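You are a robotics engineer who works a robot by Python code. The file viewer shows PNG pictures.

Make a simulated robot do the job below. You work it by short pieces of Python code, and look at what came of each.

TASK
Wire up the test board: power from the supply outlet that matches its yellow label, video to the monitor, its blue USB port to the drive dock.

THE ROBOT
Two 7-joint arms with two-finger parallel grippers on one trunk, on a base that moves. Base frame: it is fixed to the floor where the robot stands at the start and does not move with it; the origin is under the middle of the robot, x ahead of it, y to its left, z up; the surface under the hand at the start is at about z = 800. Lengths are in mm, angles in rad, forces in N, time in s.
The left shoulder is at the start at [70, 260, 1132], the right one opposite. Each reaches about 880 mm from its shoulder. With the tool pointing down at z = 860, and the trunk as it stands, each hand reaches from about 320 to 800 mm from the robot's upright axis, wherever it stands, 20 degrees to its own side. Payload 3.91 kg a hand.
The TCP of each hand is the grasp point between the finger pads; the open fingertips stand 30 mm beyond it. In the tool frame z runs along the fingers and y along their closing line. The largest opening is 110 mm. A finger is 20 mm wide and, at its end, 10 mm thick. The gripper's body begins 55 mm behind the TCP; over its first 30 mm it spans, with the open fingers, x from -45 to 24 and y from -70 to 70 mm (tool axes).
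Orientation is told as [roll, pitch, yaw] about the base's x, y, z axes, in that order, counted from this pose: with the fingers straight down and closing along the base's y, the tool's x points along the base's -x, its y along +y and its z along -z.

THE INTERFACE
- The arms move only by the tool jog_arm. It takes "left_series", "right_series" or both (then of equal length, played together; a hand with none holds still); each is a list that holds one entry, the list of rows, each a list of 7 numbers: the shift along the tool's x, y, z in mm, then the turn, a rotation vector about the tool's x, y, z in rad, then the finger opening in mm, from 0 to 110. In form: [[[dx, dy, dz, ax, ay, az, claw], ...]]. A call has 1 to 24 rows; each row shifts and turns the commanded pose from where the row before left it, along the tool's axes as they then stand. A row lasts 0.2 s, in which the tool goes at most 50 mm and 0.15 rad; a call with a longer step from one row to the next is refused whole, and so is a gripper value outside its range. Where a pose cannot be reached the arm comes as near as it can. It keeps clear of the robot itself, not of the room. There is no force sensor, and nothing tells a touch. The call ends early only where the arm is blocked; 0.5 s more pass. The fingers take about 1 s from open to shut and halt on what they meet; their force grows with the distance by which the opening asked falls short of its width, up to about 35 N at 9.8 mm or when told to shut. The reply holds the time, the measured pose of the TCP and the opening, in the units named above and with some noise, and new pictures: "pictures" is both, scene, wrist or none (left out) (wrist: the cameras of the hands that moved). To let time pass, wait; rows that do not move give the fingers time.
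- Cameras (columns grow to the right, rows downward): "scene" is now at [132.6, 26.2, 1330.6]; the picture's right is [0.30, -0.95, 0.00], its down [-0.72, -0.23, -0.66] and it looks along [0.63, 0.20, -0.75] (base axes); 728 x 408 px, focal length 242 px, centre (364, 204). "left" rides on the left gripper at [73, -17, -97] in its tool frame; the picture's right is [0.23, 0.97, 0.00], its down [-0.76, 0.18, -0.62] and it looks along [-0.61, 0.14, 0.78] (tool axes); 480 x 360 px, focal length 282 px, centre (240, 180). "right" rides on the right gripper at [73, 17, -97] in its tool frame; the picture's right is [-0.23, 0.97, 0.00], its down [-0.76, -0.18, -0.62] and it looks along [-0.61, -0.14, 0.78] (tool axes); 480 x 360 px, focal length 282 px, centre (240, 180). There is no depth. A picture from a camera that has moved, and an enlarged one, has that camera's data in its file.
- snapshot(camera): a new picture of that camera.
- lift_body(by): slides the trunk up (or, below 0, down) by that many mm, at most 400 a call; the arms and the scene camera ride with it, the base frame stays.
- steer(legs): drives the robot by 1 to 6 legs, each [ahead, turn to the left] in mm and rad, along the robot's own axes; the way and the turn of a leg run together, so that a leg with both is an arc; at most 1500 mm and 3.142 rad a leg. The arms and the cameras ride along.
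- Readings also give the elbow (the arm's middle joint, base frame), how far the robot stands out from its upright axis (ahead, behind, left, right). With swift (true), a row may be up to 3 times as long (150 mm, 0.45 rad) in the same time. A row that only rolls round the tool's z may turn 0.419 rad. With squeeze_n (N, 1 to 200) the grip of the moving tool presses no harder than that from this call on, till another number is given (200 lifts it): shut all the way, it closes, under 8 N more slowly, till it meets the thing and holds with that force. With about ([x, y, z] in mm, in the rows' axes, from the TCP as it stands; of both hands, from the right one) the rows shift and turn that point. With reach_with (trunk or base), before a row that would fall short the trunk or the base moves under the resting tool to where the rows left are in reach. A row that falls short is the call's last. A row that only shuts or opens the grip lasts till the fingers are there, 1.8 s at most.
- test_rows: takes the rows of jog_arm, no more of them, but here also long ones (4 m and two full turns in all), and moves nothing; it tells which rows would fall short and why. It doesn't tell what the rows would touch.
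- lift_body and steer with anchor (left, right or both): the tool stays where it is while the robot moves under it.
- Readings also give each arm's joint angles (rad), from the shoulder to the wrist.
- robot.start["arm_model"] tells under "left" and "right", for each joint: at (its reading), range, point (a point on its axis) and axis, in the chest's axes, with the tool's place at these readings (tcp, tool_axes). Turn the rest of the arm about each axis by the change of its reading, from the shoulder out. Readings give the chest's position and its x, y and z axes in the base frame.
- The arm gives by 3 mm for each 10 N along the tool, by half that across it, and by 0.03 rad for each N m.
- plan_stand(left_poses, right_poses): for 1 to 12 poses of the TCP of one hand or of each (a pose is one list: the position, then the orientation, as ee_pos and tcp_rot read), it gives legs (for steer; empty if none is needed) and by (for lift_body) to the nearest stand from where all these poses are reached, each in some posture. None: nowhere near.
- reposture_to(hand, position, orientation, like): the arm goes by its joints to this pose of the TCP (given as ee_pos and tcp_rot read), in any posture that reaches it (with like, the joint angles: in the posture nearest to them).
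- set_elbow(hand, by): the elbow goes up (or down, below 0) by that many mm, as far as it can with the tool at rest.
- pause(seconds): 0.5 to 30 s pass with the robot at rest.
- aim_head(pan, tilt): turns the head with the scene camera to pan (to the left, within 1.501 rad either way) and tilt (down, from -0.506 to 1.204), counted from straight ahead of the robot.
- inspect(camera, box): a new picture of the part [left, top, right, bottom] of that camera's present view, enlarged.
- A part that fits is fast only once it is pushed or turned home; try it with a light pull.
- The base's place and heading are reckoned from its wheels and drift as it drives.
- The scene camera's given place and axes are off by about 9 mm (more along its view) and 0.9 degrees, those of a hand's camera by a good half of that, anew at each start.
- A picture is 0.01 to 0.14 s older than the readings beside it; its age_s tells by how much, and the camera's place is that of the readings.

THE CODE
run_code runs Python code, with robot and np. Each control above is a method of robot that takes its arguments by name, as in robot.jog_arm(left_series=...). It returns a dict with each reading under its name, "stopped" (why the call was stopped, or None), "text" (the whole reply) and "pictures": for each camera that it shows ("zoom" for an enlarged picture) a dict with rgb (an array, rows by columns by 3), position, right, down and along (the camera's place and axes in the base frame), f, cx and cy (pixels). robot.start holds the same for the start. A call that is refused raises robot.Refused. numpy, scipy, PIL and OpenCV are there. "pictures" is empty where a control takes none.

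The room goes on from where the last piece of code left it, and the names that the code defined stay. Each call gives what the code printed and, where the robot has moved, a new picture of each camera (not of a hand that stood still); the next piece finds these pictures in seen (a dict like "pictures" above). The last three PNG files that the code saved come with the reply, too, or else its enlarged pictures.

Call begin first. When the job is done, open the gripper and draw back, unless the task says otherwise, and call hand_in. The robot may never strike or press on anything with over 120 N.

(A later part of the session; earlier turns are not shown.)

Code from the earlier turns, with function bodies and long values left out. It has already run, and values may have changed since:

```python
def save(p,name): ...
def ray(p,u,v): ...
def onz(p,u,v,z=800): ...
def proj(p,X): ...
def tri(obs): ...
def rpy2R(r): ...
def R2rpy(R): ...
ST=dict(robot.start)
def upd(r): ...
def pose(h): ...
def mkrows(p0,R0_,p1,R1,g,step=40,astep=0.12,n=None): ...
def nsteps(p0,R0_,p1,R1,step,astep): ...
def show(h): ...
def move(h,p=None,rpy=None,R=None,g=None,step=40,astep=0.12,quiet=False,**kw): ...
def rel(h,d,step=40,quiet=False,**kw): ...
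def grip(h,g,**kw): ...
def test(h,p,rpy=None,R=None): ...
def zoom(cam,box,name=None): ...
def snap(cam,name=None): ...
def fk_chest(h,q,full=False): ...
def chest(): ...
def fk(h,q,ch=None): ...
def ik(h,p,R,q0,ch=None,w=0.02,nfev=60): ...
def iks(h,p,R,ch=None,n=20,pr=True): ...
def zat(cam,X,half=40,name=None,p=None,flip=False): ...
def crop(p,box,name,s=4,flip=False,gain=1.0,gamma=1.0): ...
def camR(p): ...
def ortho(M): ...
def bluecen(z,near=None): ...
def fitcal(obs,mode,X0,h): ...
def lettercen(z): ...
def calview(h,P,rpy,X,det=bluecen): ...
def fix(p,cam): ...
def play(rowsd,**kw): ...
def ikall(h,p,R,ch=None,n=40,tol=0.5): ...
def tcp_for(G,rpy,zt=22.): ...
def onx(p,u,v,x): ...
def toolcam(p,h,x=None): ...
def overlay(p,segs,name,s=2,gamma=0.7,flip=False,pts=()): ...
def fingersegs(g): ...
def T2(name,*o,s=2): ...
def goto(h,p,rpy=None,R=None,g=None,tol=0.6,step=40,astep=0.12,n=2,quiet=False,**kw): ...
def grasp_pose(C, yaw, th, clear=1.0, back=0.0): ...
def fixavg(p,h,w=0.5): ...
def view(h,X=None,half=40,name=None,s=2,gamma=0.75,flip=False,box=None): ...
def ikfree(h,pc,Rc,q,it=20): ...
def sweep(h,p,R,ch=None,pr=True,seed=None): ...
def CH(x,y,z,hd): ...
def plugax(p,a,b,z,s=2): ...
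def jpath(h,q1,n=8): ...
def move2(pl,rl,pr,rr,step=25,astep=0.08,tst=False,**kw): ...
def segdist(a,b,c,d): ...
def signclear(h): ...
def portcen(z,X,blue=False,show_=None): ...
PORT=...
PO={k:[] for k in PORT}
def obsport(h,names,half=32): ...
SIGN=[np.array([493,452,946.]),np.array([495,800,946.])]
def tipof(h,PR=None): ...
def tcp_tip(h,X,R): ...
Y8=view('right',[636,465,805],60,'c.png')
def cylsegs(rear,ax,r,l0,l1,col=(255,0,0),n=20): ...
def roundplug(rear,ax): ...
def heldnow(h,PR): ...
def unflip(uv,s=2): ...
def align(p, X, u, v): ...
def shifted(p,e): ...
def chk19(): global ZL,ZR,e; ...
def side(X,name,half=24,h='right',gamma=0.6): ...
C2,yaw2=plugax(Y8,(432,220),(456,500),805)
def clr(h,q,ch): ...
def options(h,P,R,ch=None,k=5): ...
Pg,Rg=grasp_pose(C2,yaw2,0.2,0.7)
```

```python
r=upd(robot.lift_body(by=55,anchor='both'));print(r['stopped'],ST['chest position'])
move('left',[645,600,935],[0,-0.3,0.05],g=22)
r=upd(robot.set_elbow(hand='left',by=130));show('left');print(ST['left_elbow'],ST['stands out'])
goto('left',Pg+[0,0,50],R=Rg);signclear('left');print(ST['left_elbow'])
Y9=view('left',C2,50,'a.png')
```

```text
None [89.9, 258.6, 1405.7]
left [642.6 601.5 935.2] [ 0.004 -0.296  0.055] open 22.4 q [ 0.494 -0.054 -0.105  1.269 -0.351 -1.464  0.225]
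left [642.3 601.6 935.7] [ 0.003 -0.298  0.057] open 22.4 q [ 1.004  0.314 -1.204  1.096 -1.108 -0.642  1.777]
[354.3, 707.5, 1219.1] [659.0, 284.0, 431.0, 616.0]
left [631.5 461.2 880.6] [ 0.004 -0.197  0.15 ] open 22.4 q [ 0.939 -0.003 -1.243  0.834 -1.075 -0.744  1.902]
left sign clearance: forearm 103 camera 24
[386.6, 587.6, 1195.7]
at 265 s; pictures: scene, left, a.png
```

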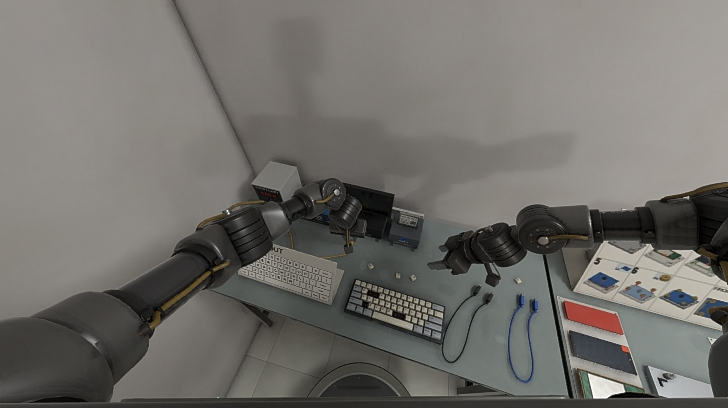

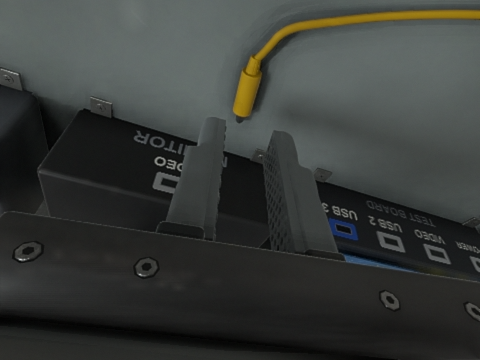

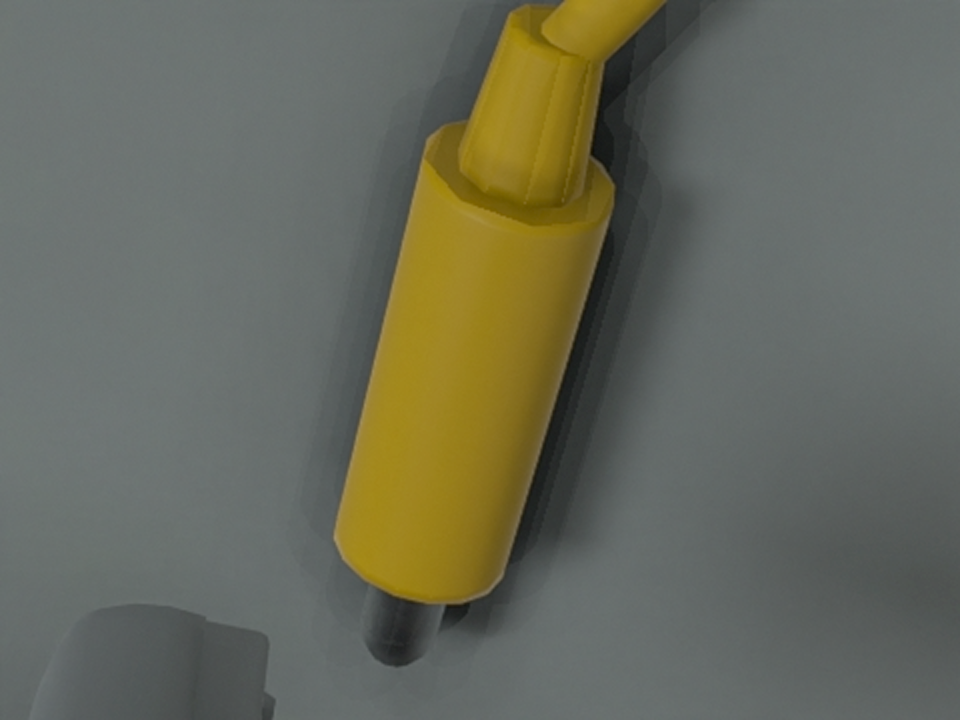

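```python
C,yaw=plugax(Y9,(520,173),(420,556),805)
Pg,Rg=grasp_pose(C,yaw,0.33,0.5,back=2)
goto('left',Pg+[0,0,14],R=Rg,step=15);signclear('left');goto('left',Pg,R=Rg,step=8);signclear('left')
Y5=view('left',box=[190,95,310,185],name='a.png')
grip('left',0)
Y6=view('left',box=[190,95,310,185],name='b.png');print(Y6['tcp'][0],R2rpy(Y6['tcp'][1]))
rel('left',[15,0,30],step=12);signclear('left')
```

```text
centre [638.13  461.663 805.   ] len 28.6 yaw 0.159
left [627.3 459.9 845.6] [ 0.    -0.33   0.157] open 22.4 q [ 0.86   0.049 -1.349  0.937 -0.812 -0.782  1.841]
left sign clearance: forearm 53 camera 11
left [626.9 459.8 831.7] [ 0.    -0.329  0.157] open 22.2 q [ 0.86   0.024 -1.395  0.86  -0.759 -0.728  1.817]
left sign clearance: forearm 44 camera 18
left [628.5 459.1 831.9] [ 0.    -0.329  0.157] open 10.4 q [ 0.86   0.024 -1.393  0.862 -0.759 -0.728  1.817]
[628.113 458.966 831.794] [-0.    -0.329  0.157]
left [642.2 459.2 859.6] [ 0.    -0.329  0.157] open 10.4 q [ 0.899  0.021 -1.337  0.883 -0.845 -0.757  1.841]
left sign clearance: forearm 75 camera 18
at 271 s; pictures: scene, left, a.png, b.png
```

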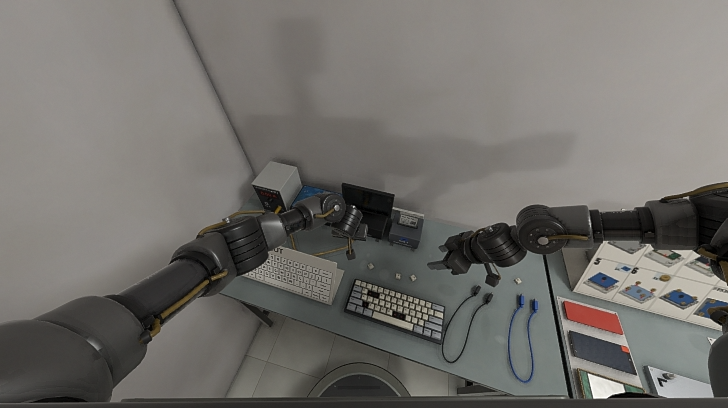

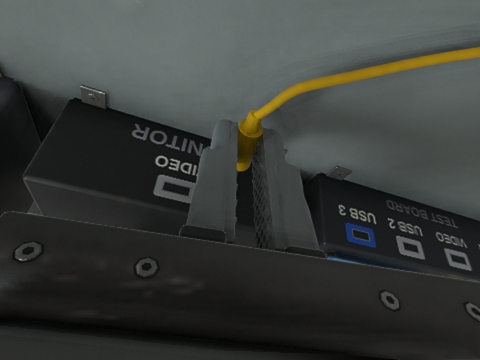

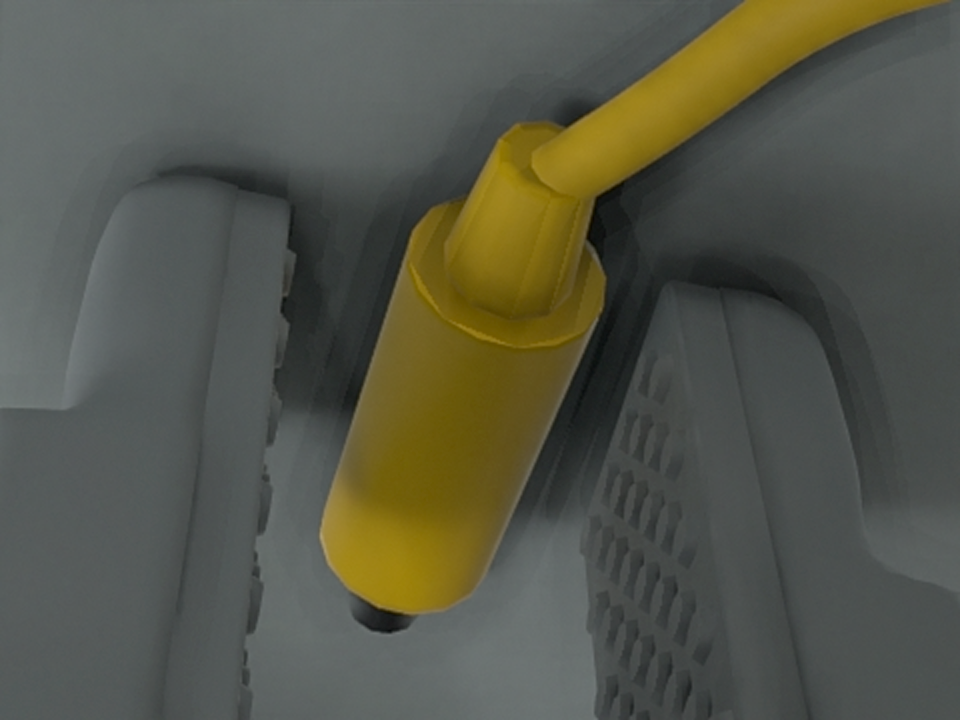

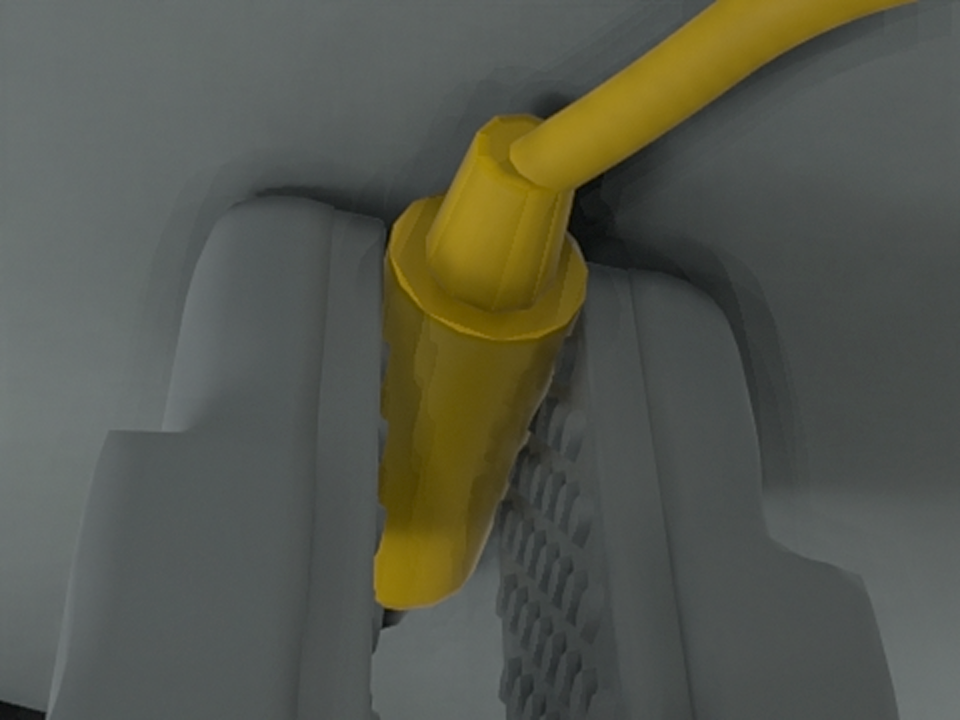

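```python
P,R=Y6['tcp'];rear=onz(Y6,488/2,267/2,805);print('rear in tool',R.T@(rear-P))
HELD={'left':dict(rear=R.T@(rear-P),ax=np.array([-np.cos(.33),0,np.sin(.33)]),L=37.5)}
RL=rpy2R([0,-0.33,0])
move('left',[645,480,920],R=RL,step=15);signclear('left')
move2([645,600,950],RL,[600,330,940],[0,-0.65,1.5],step=15)
grip('right',90)
z=view('right',name='a.png',flip=True)
```

```text
rear in tool [11.307  0.199 24.451]
left [645.5 480.6 920.8] [ 0.001 -0.333  0.004] open 10.4 q [ 0.979  0.126 -1.295  1.089 -1.038 -0.737  1.862]
left sign clearance: forearm 124 camera 42
left [646.5 603.2 949.1] [-0.003 -0.329 -0.003] open 10.4 q [ 1.021  0.347 -1.22   1.154 -1.096 -0.616  1.745]
right [600.3 330.9 941.9] [ 0.002 -0.645  1.501] open 60.0 q [ 1.236  0.513 -2.016  1.658 -0.321 -0.216  1.295]
apart 276 out [661.0, 284.0, 443.0, 501.0] elbows [351.7, 718.9, 1227.2] [588.4, -24.0, 1283.6]
right [599.1 331.9 941.3] [ 0.003 -0.645  1.501] open 90.0 q [ 1.236  0.51  -2.016  1.655 -0.321 -0.216  1.297]
at 276 s; pictures: scene, right, left, a.png
```

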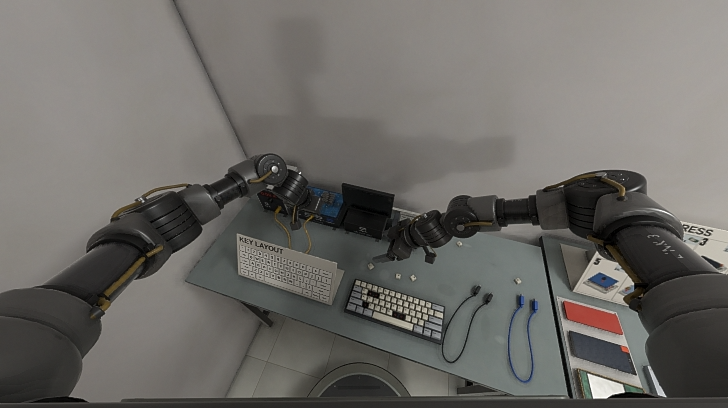

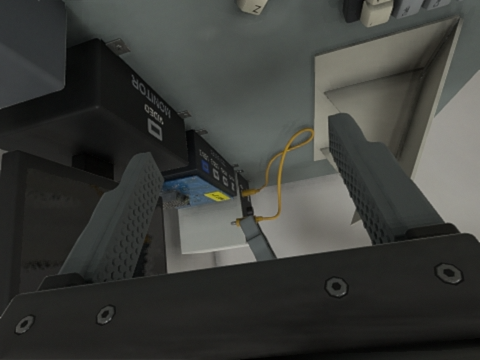

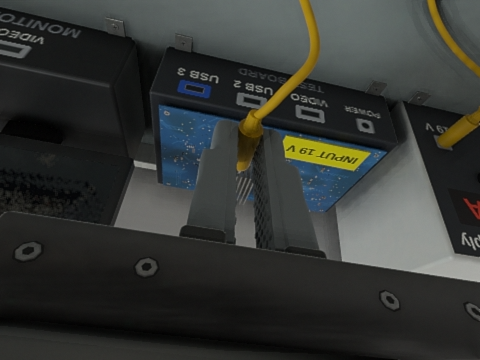

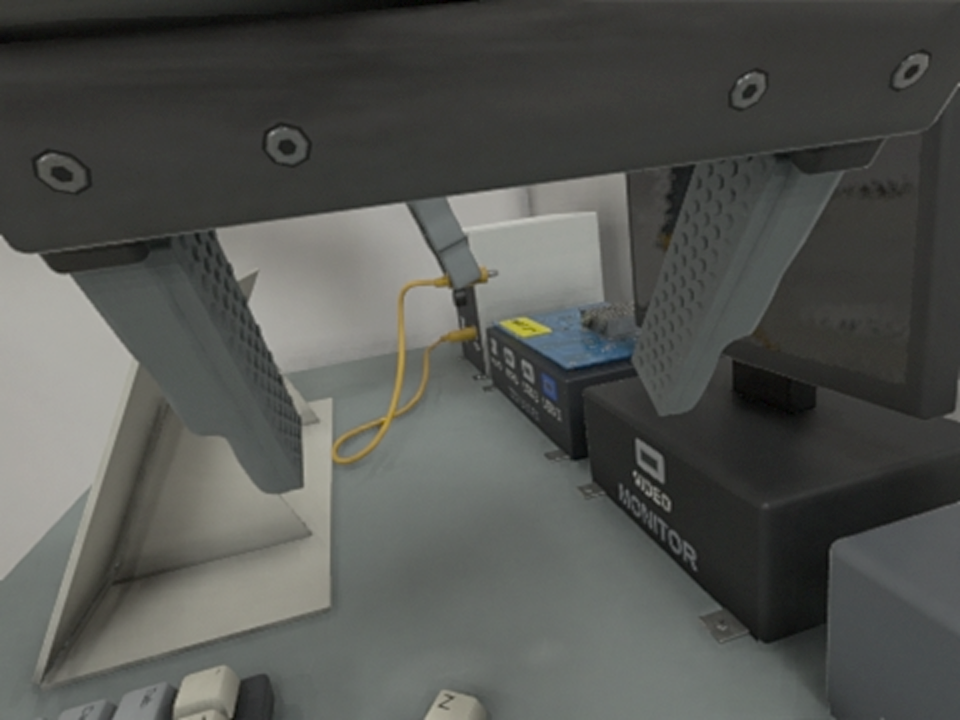

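```python
move2(tcp_tip('left',PORT['pow']+[-12,-10,60],RL),RL,[600,430,925],[0,-0.7,1.45],step=15);signclear('left')
obsport('left',['vid','12','usb2'])
goto('left',tcp_tip('left',PORT['pow']+[-10,0,0],RL),R=RL,step=10);signclear('left')
z=view('right',name='c.png',flip=True)
ZR=view('right',PORT['pow']+[-22,0,0],30,'a.png',flip=True,gamma=0.6)
ZL=view('left',box=[200,105,300,180],name='b.png')
obsport('left',['vid','12','usb2'])
```

```text
left [645.2 695.5 932.8] [-0.003 -0.329 -0.003] open 10.4 q [ 1.038  0.445 -1.25   1.004 -0.993 -0.449  1.539]
right [602.6 429.5 923.3] [-0.001 -0.697  1.443] open 90.0 q [ 1.159  0.284 -1.951  1.422 -0.298 -0.236  1.351]
apart 270 out [688.0, 284.0, 475.0, 417.0] elbows [332.5, 748.9, 1235.8] [577.6, 58.4, 1249.7]
left sign clearance: forearm 135 camera 52
vid [692.7   659.608 846.226] area 260
12 [692.6   838.7   845.263] area 177
usb2 [692.7   612.268 846.515] area 308
left [646.4 708.  874.6] [-0.002 -0.331  0.007] open 10.4 q [ 0.986  0.361 -1.286  0.745 -0.834 -0.347  1.37 ]
left sign clearance: forearm 86 camera 16
vid [692.7   659.343 846.413] area 310
12 [692.6   838.596 845.504] area 211
usb2 [692.7   612.105 846.673] area 401
at 282 s; pictures: scene, right, left, c.png, a.png, b.png
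```

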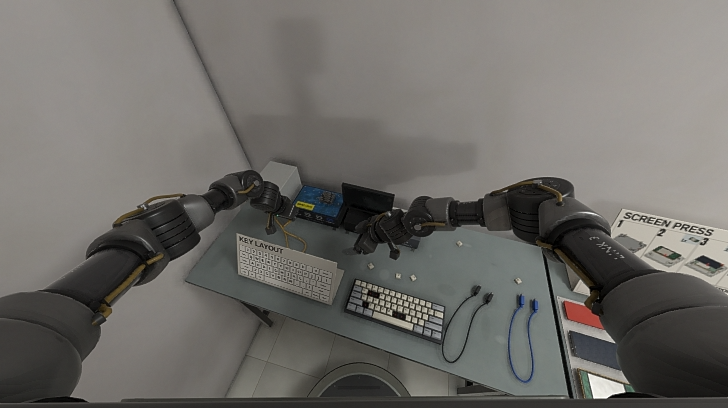

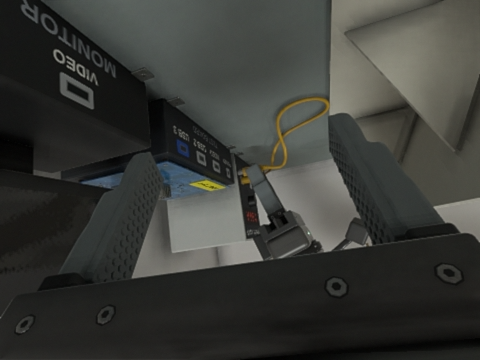

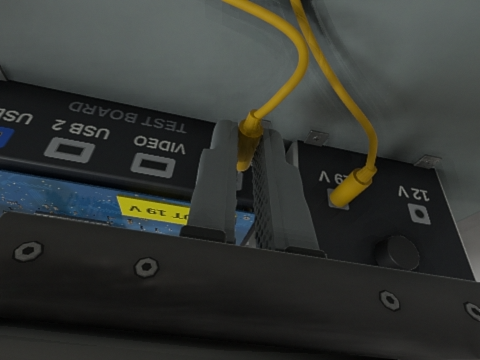

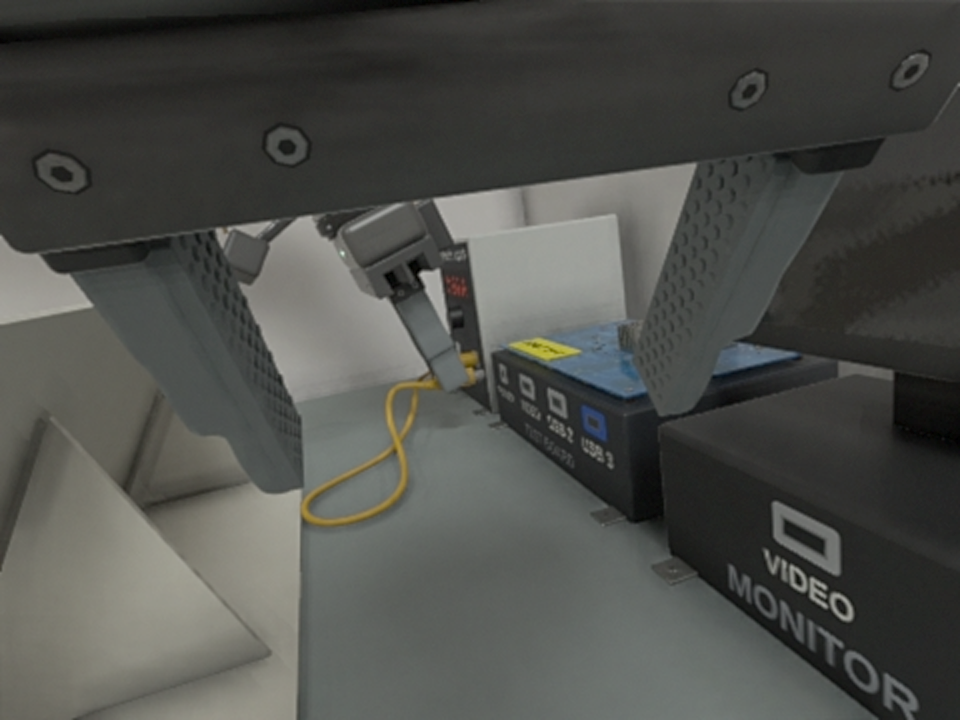

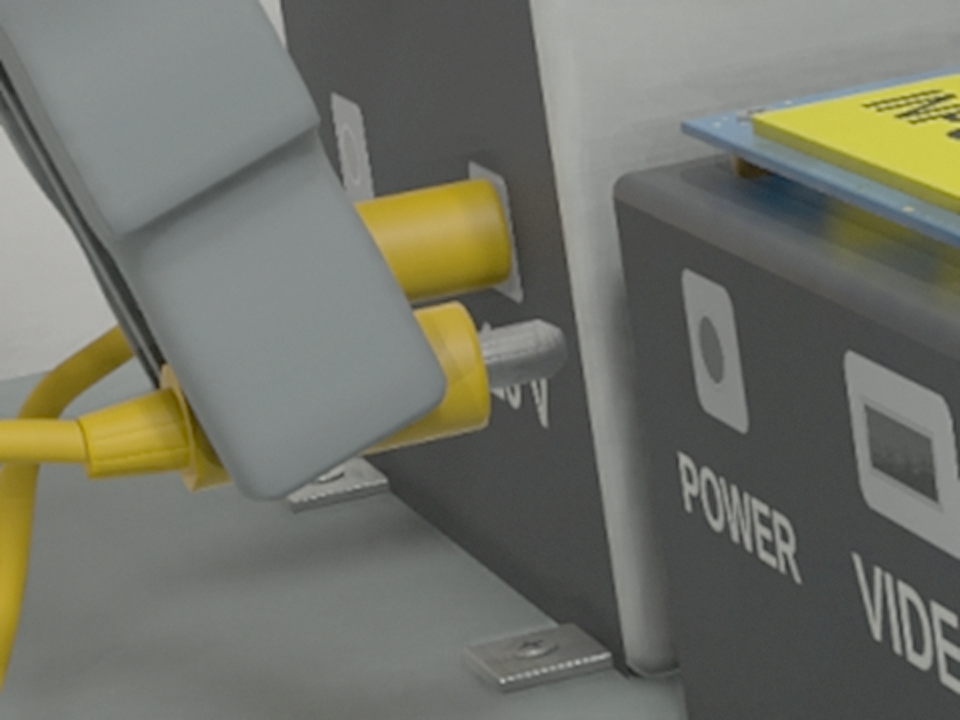

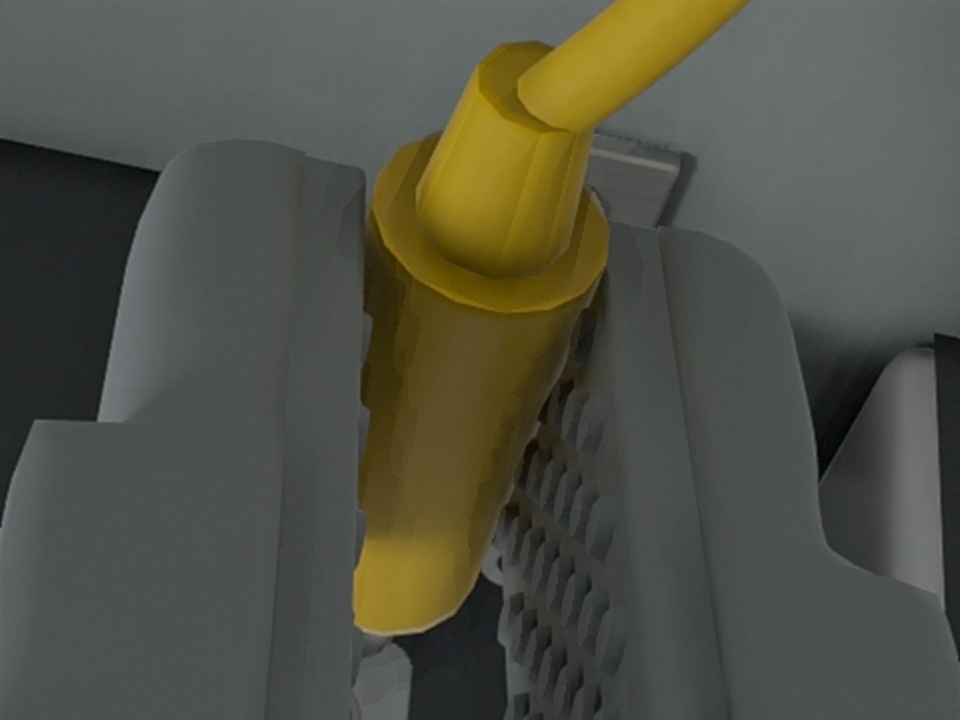

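```python
PORT['usb2'][1]=612.3
def lastshift(names): return np.mean([PORT[n]-onx(*PO[n][-1],PORT[n][0]) for n in names],0)
def fitplug(h,ZO,ZS,port,e,ro,fo,rs,fs,ps,L):
    ZSa=align(ZS,PORT[port],*unflip(ps));ZOa=shifted(ZO,e)
    A,r1=tri([(ZOa,ro[0]/2,ro[1]/2),(ZSa,*unflip(rs))]);B,r2=tri([(ZOa,fo[0]/2,fo[1]/2),(ZSa,*unflip(fs))])
    ax=(B-A)/np.linalg.norm(B-A);P,R=ZO['tcp']
    print('len %.1f'%np.linalg.norm(B-A),'ax',ax,'res %.1f'%np.abs(r1+r2).max(),'tip-port',A+L*ax-PORT[port],'shifts',e,ZSa['shift'])
    HELD[h]=dict(rear=R.T@(A-e-P),ax=R.T@ax,L=L);print(HELD[h],'theta',np.arcsin(HELD[h]['ax'][2]))
e=lastshift(['vid','vid','12'])
fitplug('left',ZL,ZR,'pow',e,(490,221),(375,555),(182,427),(472,366),(714,350),37.5)
RL=rpy2R([0,-np.arcsin(HELD['left']['ax'][2]),0])
goto('left',tcp_tip('left',PORT['pow']-e+[-3,0,0],RL),R=RL,step=6)
def chk(h,port,refs,wire=roundplug,half=24):
    global e
    obsport(h,sorted(set(refs)));e=lastshift(refs)
    rear,ax=heldnow(h,PO[refs[0]][-1][0]['tcp']);rear=rear+e
    print('own view: tip-port',rear+HELD[h]['L']*ax-PORT[port],'ax',ax)
    return side(PORT[port]+[-15,0,0],'a.png',half,'right' if h=='left' else 'left')
ZR=chk('left','pow',['vid','vid','12'])
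```

```text
len 28.0 ax [ 1.     0.012 -0.003] res 1.9 tip-port [-13.746   0.492   3.484] shifts [0.    0.139 0.556] [-0.328  1.073  3.682]
{'rear': array([12.742, -0.191, 22.129]), 'ax': array([-0.945,  0.007,  0.327]), 'L': 37.5} theta 0.3333250203155026
left [657.  706.1 870.5] [ 0.001 -0.338  0.007] open 10.4 q [ 0.998  0.312 -1.293  0.644 -0.81  -0.312  1.328]
12 [692.6   838.545 845.485] area 217
vid [692.7   659.581 846.113] area 307
own view: tip-port [-2.463 -0.802 -0.574] ax [1.    0.014 0.004]
at 284 s; pictures: scene, left, a.png
```

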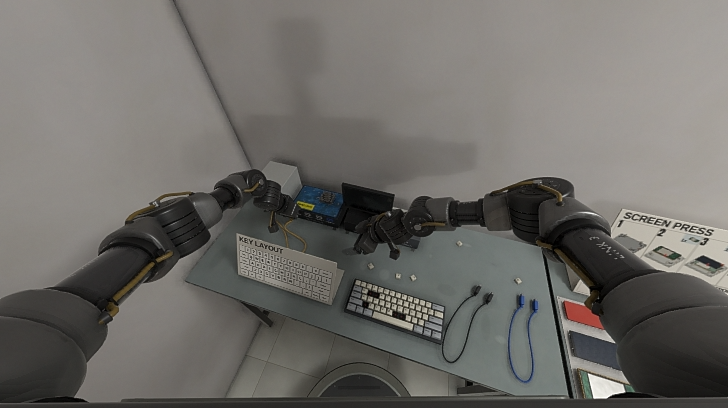

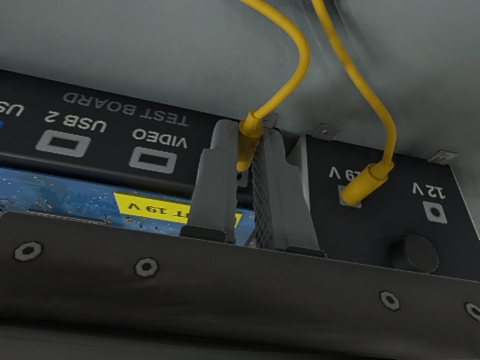

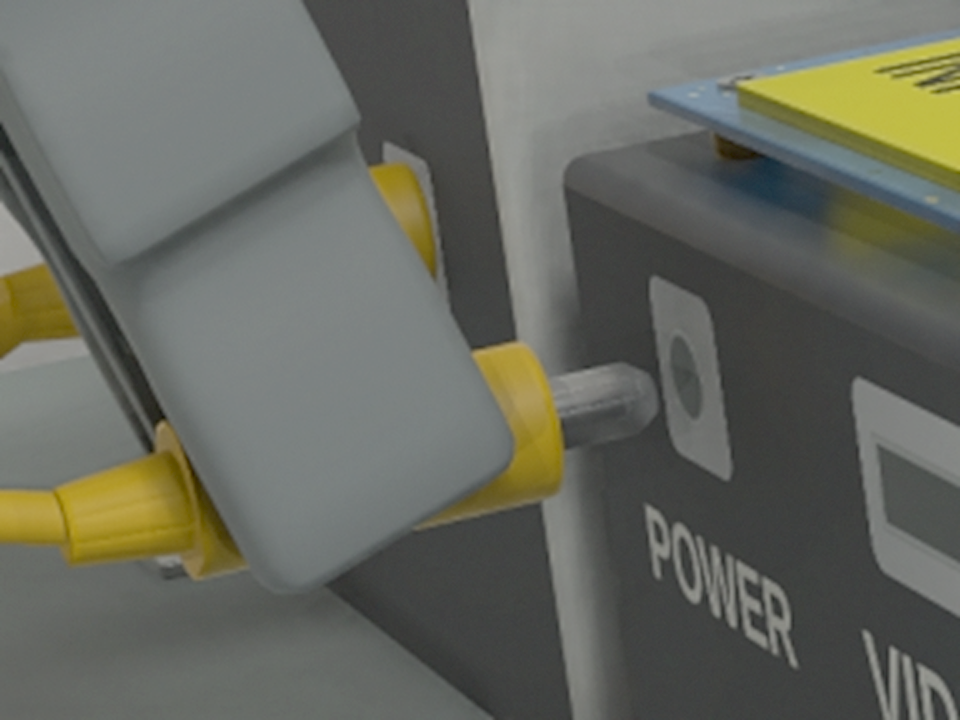

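```python
rel('left',[0,0.8,0.6],step=2)
ZR=chk('left','pow',['vid','vid','12'])
z=view('left',box=[215,140,275,195],name='b.png')
```

```text
left [656.9 706.9 870.6] [ 0.001 -0.338  0.007] open 10.4 q [ 0.998  0.314 -1.293  0.648 -0.812 -0.314  1.33 ]
12 [692.6   839.621 845.429] area 217
vid [692.7   660.05  845.816] area 308
own view: tip-port [-3.103 -0.898  0.399] ax [1.    0.013 0.004]
at 284 s; pictures: scene, a.png, b.png
```

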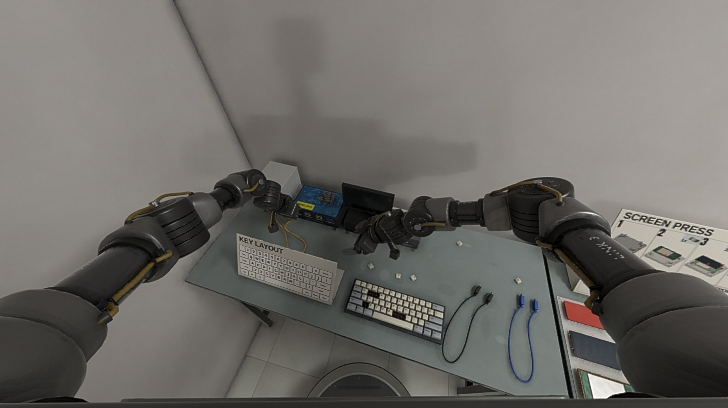

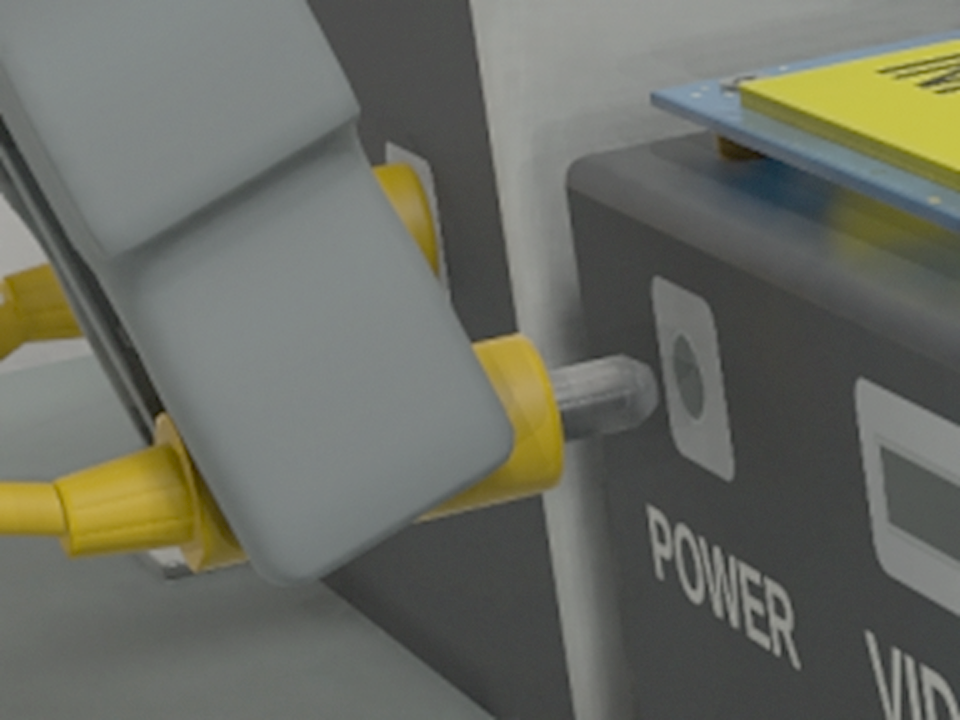

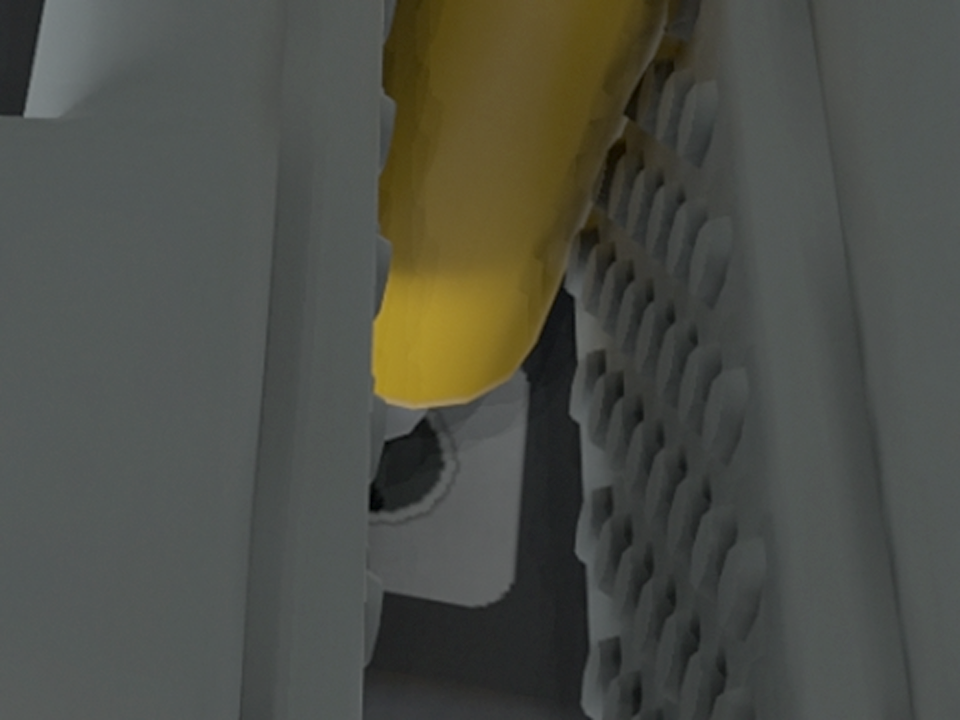

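```python
rear,ax=heldnow('left',z['tcp']);tip=rear+37.5*ax
Xp=onx(z,378/2,455/2,tip[0]+3.2);print(tip-Xp)
sq=[Xp+np.array([0,a,b]) for a,b in((7.3,7.3),(7.3,-7.3),(-7.3,-7.3),(-7.3,7.3),(7.3,7.3))]
overlay(z,roundplug(rear,ax)+cylsegs(Xp,np.array([1.,0,0]),3.75,0,0,(0,255,0))+[(a,b,(0,255,0)) for a,b in zip(sq[:-1],sq[1:])],'a.png')
```

```text
[-3.2   -1.445  0.386]
at 284 s; pictures: a.png
```

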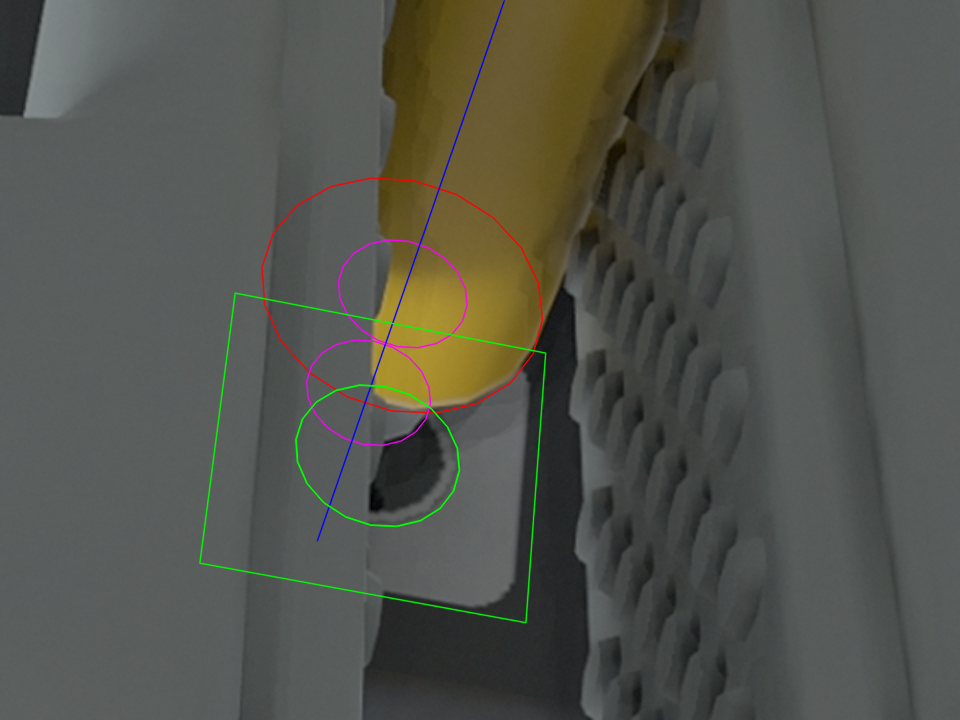

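```python
rel('left',[0,1.4,-0.2],step=2)
z=view('left',box=[215,140,275,195])
rear,ax=heldnow('left',z['tcp']);Xp=rear+40.7*ax
sq=[Xp+np.array([0,a,b]) for a,b in((6.75,6.75),(6.75,-6.75),(-6.75,-6.75),(-6.75,6.75),(6.75,6.75))]
overlay(z,cylsegs(Xp,np.array([1.,0,0]),3.65,0,0,(0,255,0))+[(a,b,(0,255,0)) for a,b in zip(sq[:-1],sq[1:])],'b.png')
ZR=chk('left','pow',['vid','vid','12'])
```

```text
left [655.8 706.9 871.4] [ 0.001 -0.338  0.007] open 10.4 q [ 0.998  0.314 -1.293  0.644 -0.81  -0.311  1.326]
12 [692.6   838.6   845.861] area 216
vid [692.7   659.625 846.387] area 309
own view: tip-port [-2.781  0.285 -0.103] ax [1.    0.013 0.004]
at 285 s; pictures: scene, b.png, a.png
```

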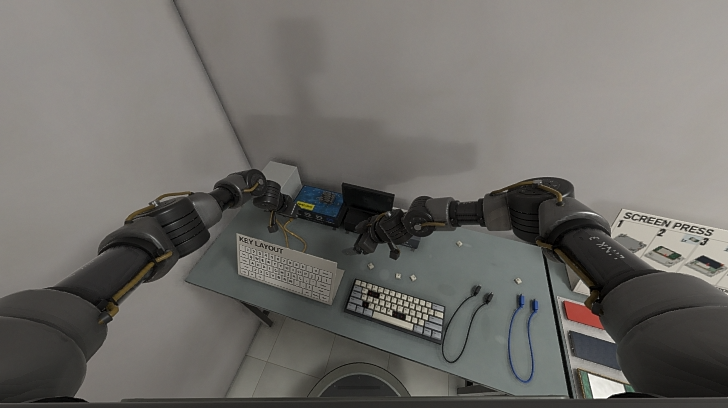

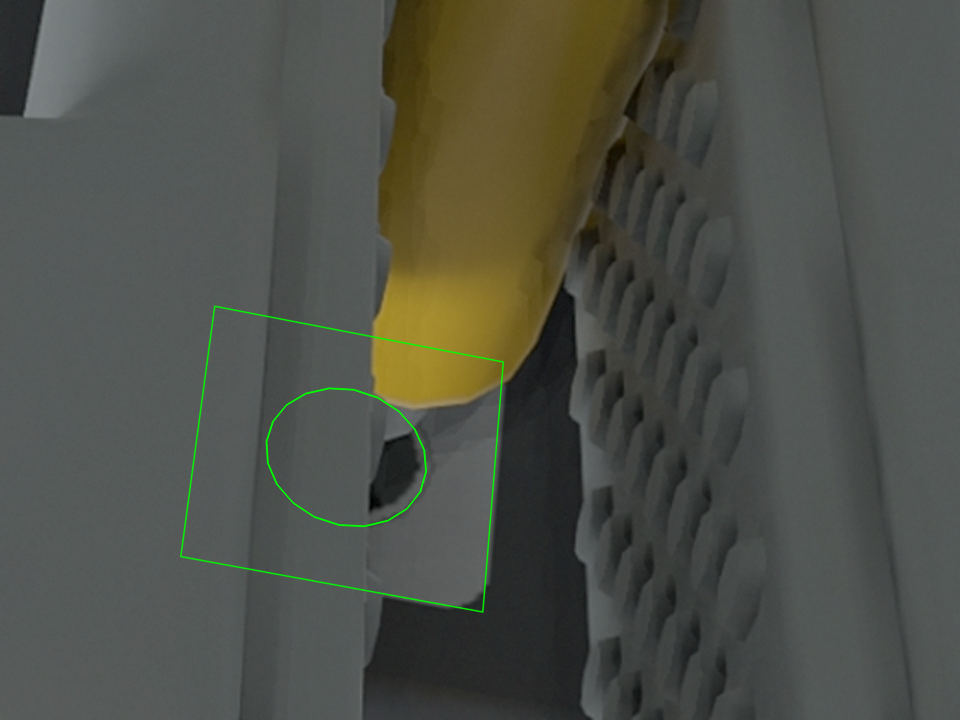

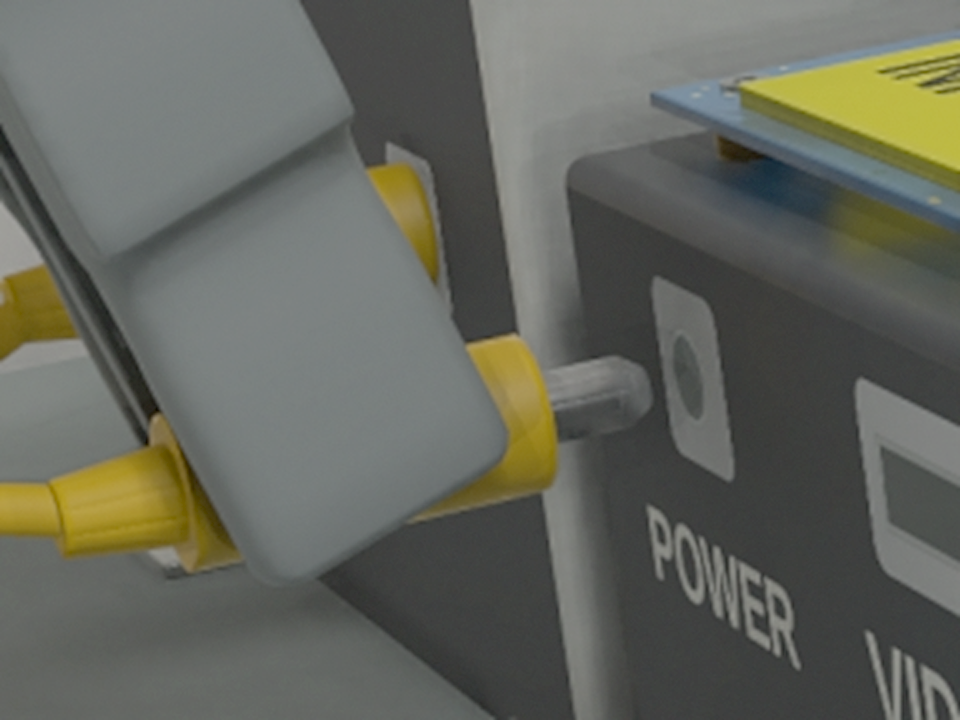

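```python
rel('left',[9,0.1,0],step=2);z=side(PORT['pow']+[-15,0,0],'a.png')
rel('left',[5,0,0],step=1.5);z=side(PORT['pow']+[-15,0,0],'b.png')
```

```text
left [664.4 708.6 871.7] [-0.004 -0.333  0.   ] open 10.4 q [ 1.018  0.267 -1.299  0.534 -0.812 -0.264  1.283]
left [666.1 708.3 870.9] [-0.005 -0.324  0.001] open 10.4 q [ 1.031  0.234 -1.304  0.461 -0.813 -0.237  1.258]
at 287 s; pictures: scene, left, a.png, b.png
```

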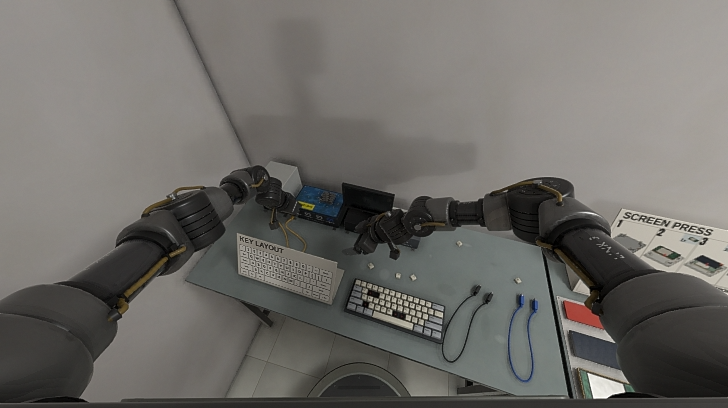

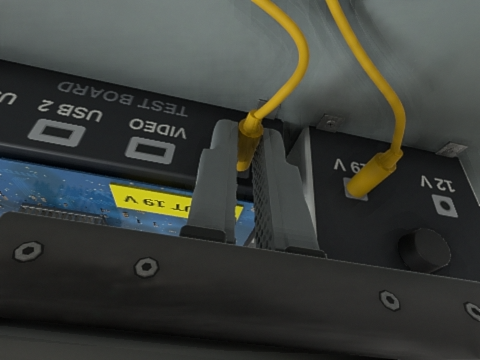

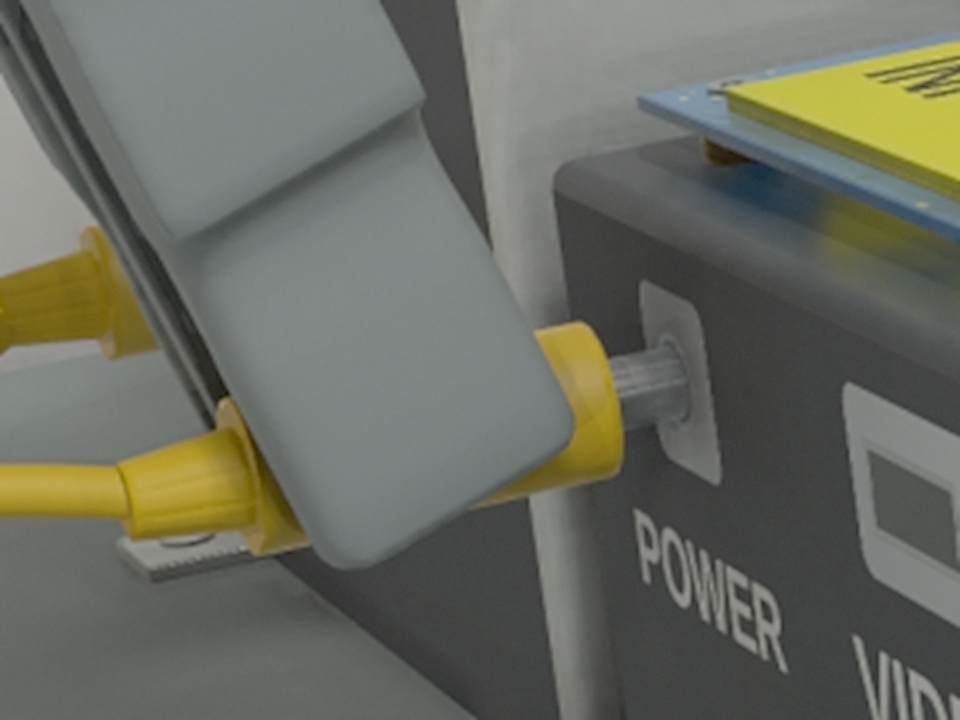

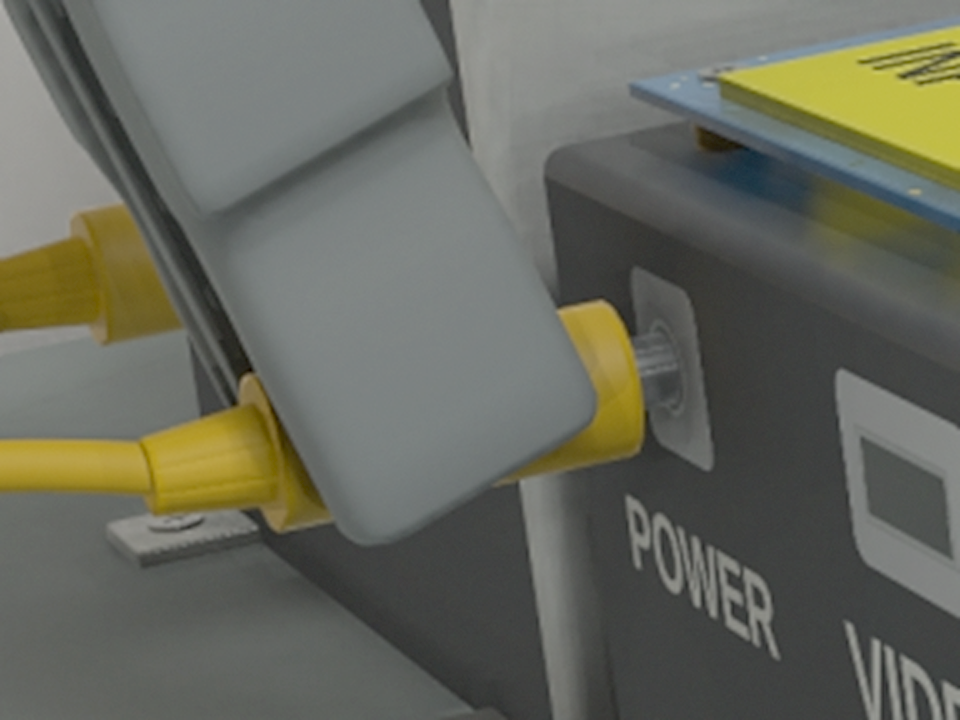

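```python
rel('left',[4,0,-0.4],step=1.4);z=side(PORT['pow']+[-15,0,0],'a.png')
rel('left',[1.5,0,0],step=1.5);z=side(PORT['pow']+[-15,0,0],'b.png')
```

```text
left [670.6 707.6 869.6] [-0.005 -0.325  0.001] open 10.4 q [ 1.045  0.19  -1.311  0.361 -0.805 -0.197  1.222]
left [670.7 707.7 869.7] [-0.006 -0.321  0.003] open 10.4 q [ 1.049  0.18  -1.312  0.333 -0.806 -0.185  1.211]
at 288 s; pictures: scene, left, a.png, b.png
```

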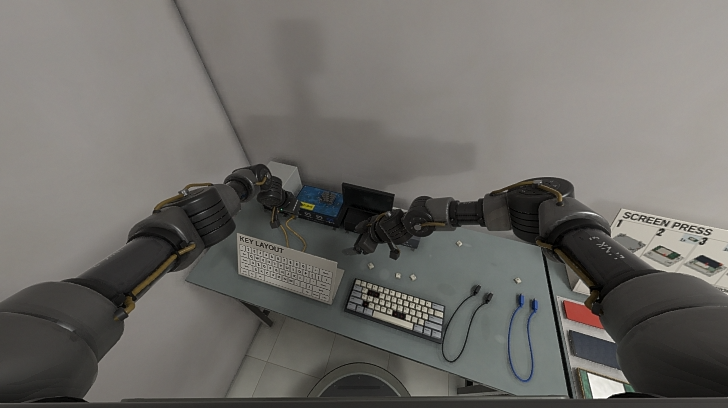

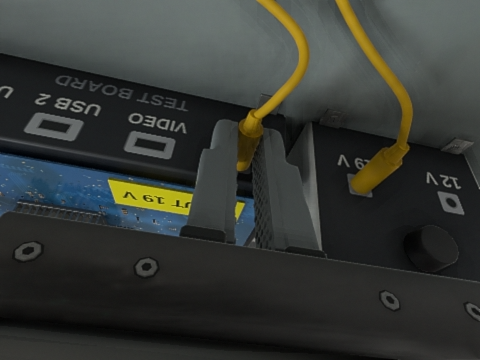

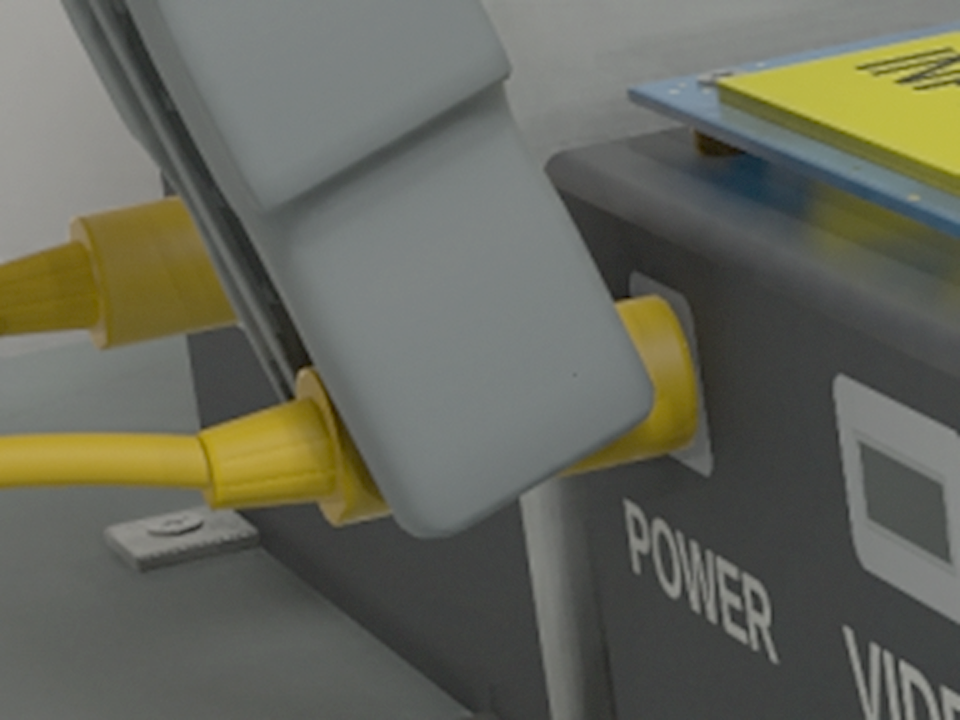

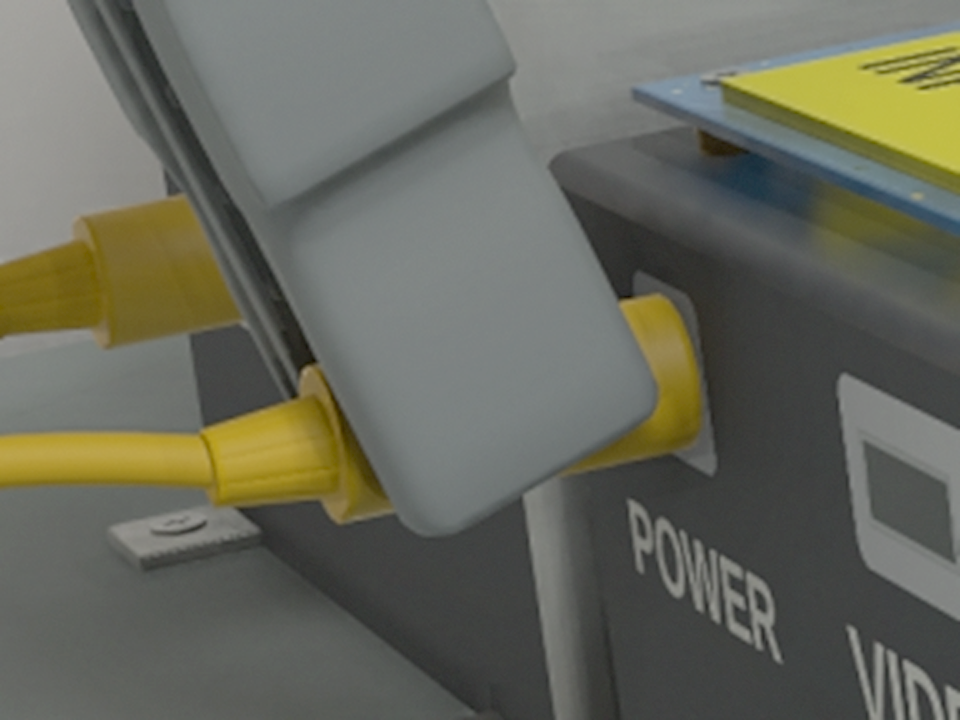

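```python
rel('left',[-6.3,0,0],step=2)
rel('left',[-1.5,0,0],step=1.5);z=side(PORT['pow']+[-15,0,0],'a.png')
rel('left',[1.5,0,0],step=1.5)
grip('left',19)
rel('left',[-7,0,20],step=7);signclear('left')
rel('left',[-8,-30,50],step=15);signclear('left')
z=side(PORT['pow']+[-15,0,0],'b.png',30)
z=view('left',name='c.png',flip=True)
```

```text
left [670.5 707.6 869.5] [-0.003 -0.333  0.   ] open 10.4 q [ 1.033  0.227 -1.302  0.447 -0.803 -0.234  1.25 ]
left [670.4 707.5 869.4] [-0.002 -0.333  0.005] open 10.4 q [ 1.03   0.236 -1.3    0.468 -0.803 -0.244  1.258]
left [670.4 707.6 869.4] [-0.004 -0.333  0.005] open 10.4 q [ 1.031  0.229 -1.3    0.449 -0.801 -0.234  1.25 ]
left [670.3 707.7 871.1] [-0.004 -0.333  0.005] open 19.2 q [ 1.033  0.225 -1.302  0.44  -0.801 -0.23   1.246]
left [664.  707.6 891.1] [-0.004 -0.333  0.005] open 19.2 q [ 1.025  0.326 -1.269  0.675 -0.86  -0.333  1.34 ]
left sign clearance: forearm 108 camera 37
left [654.8 678.  939.4] [-0.002 -0.333  0.005] open 19.2 q [ 1.033  0.405 -1.203  0.986 -1.014 -0.494  1.536]
left sign clearance: forearm 143 camera 62
at 293 s; pictures: scene, left, a.png, b.png, c.png
```

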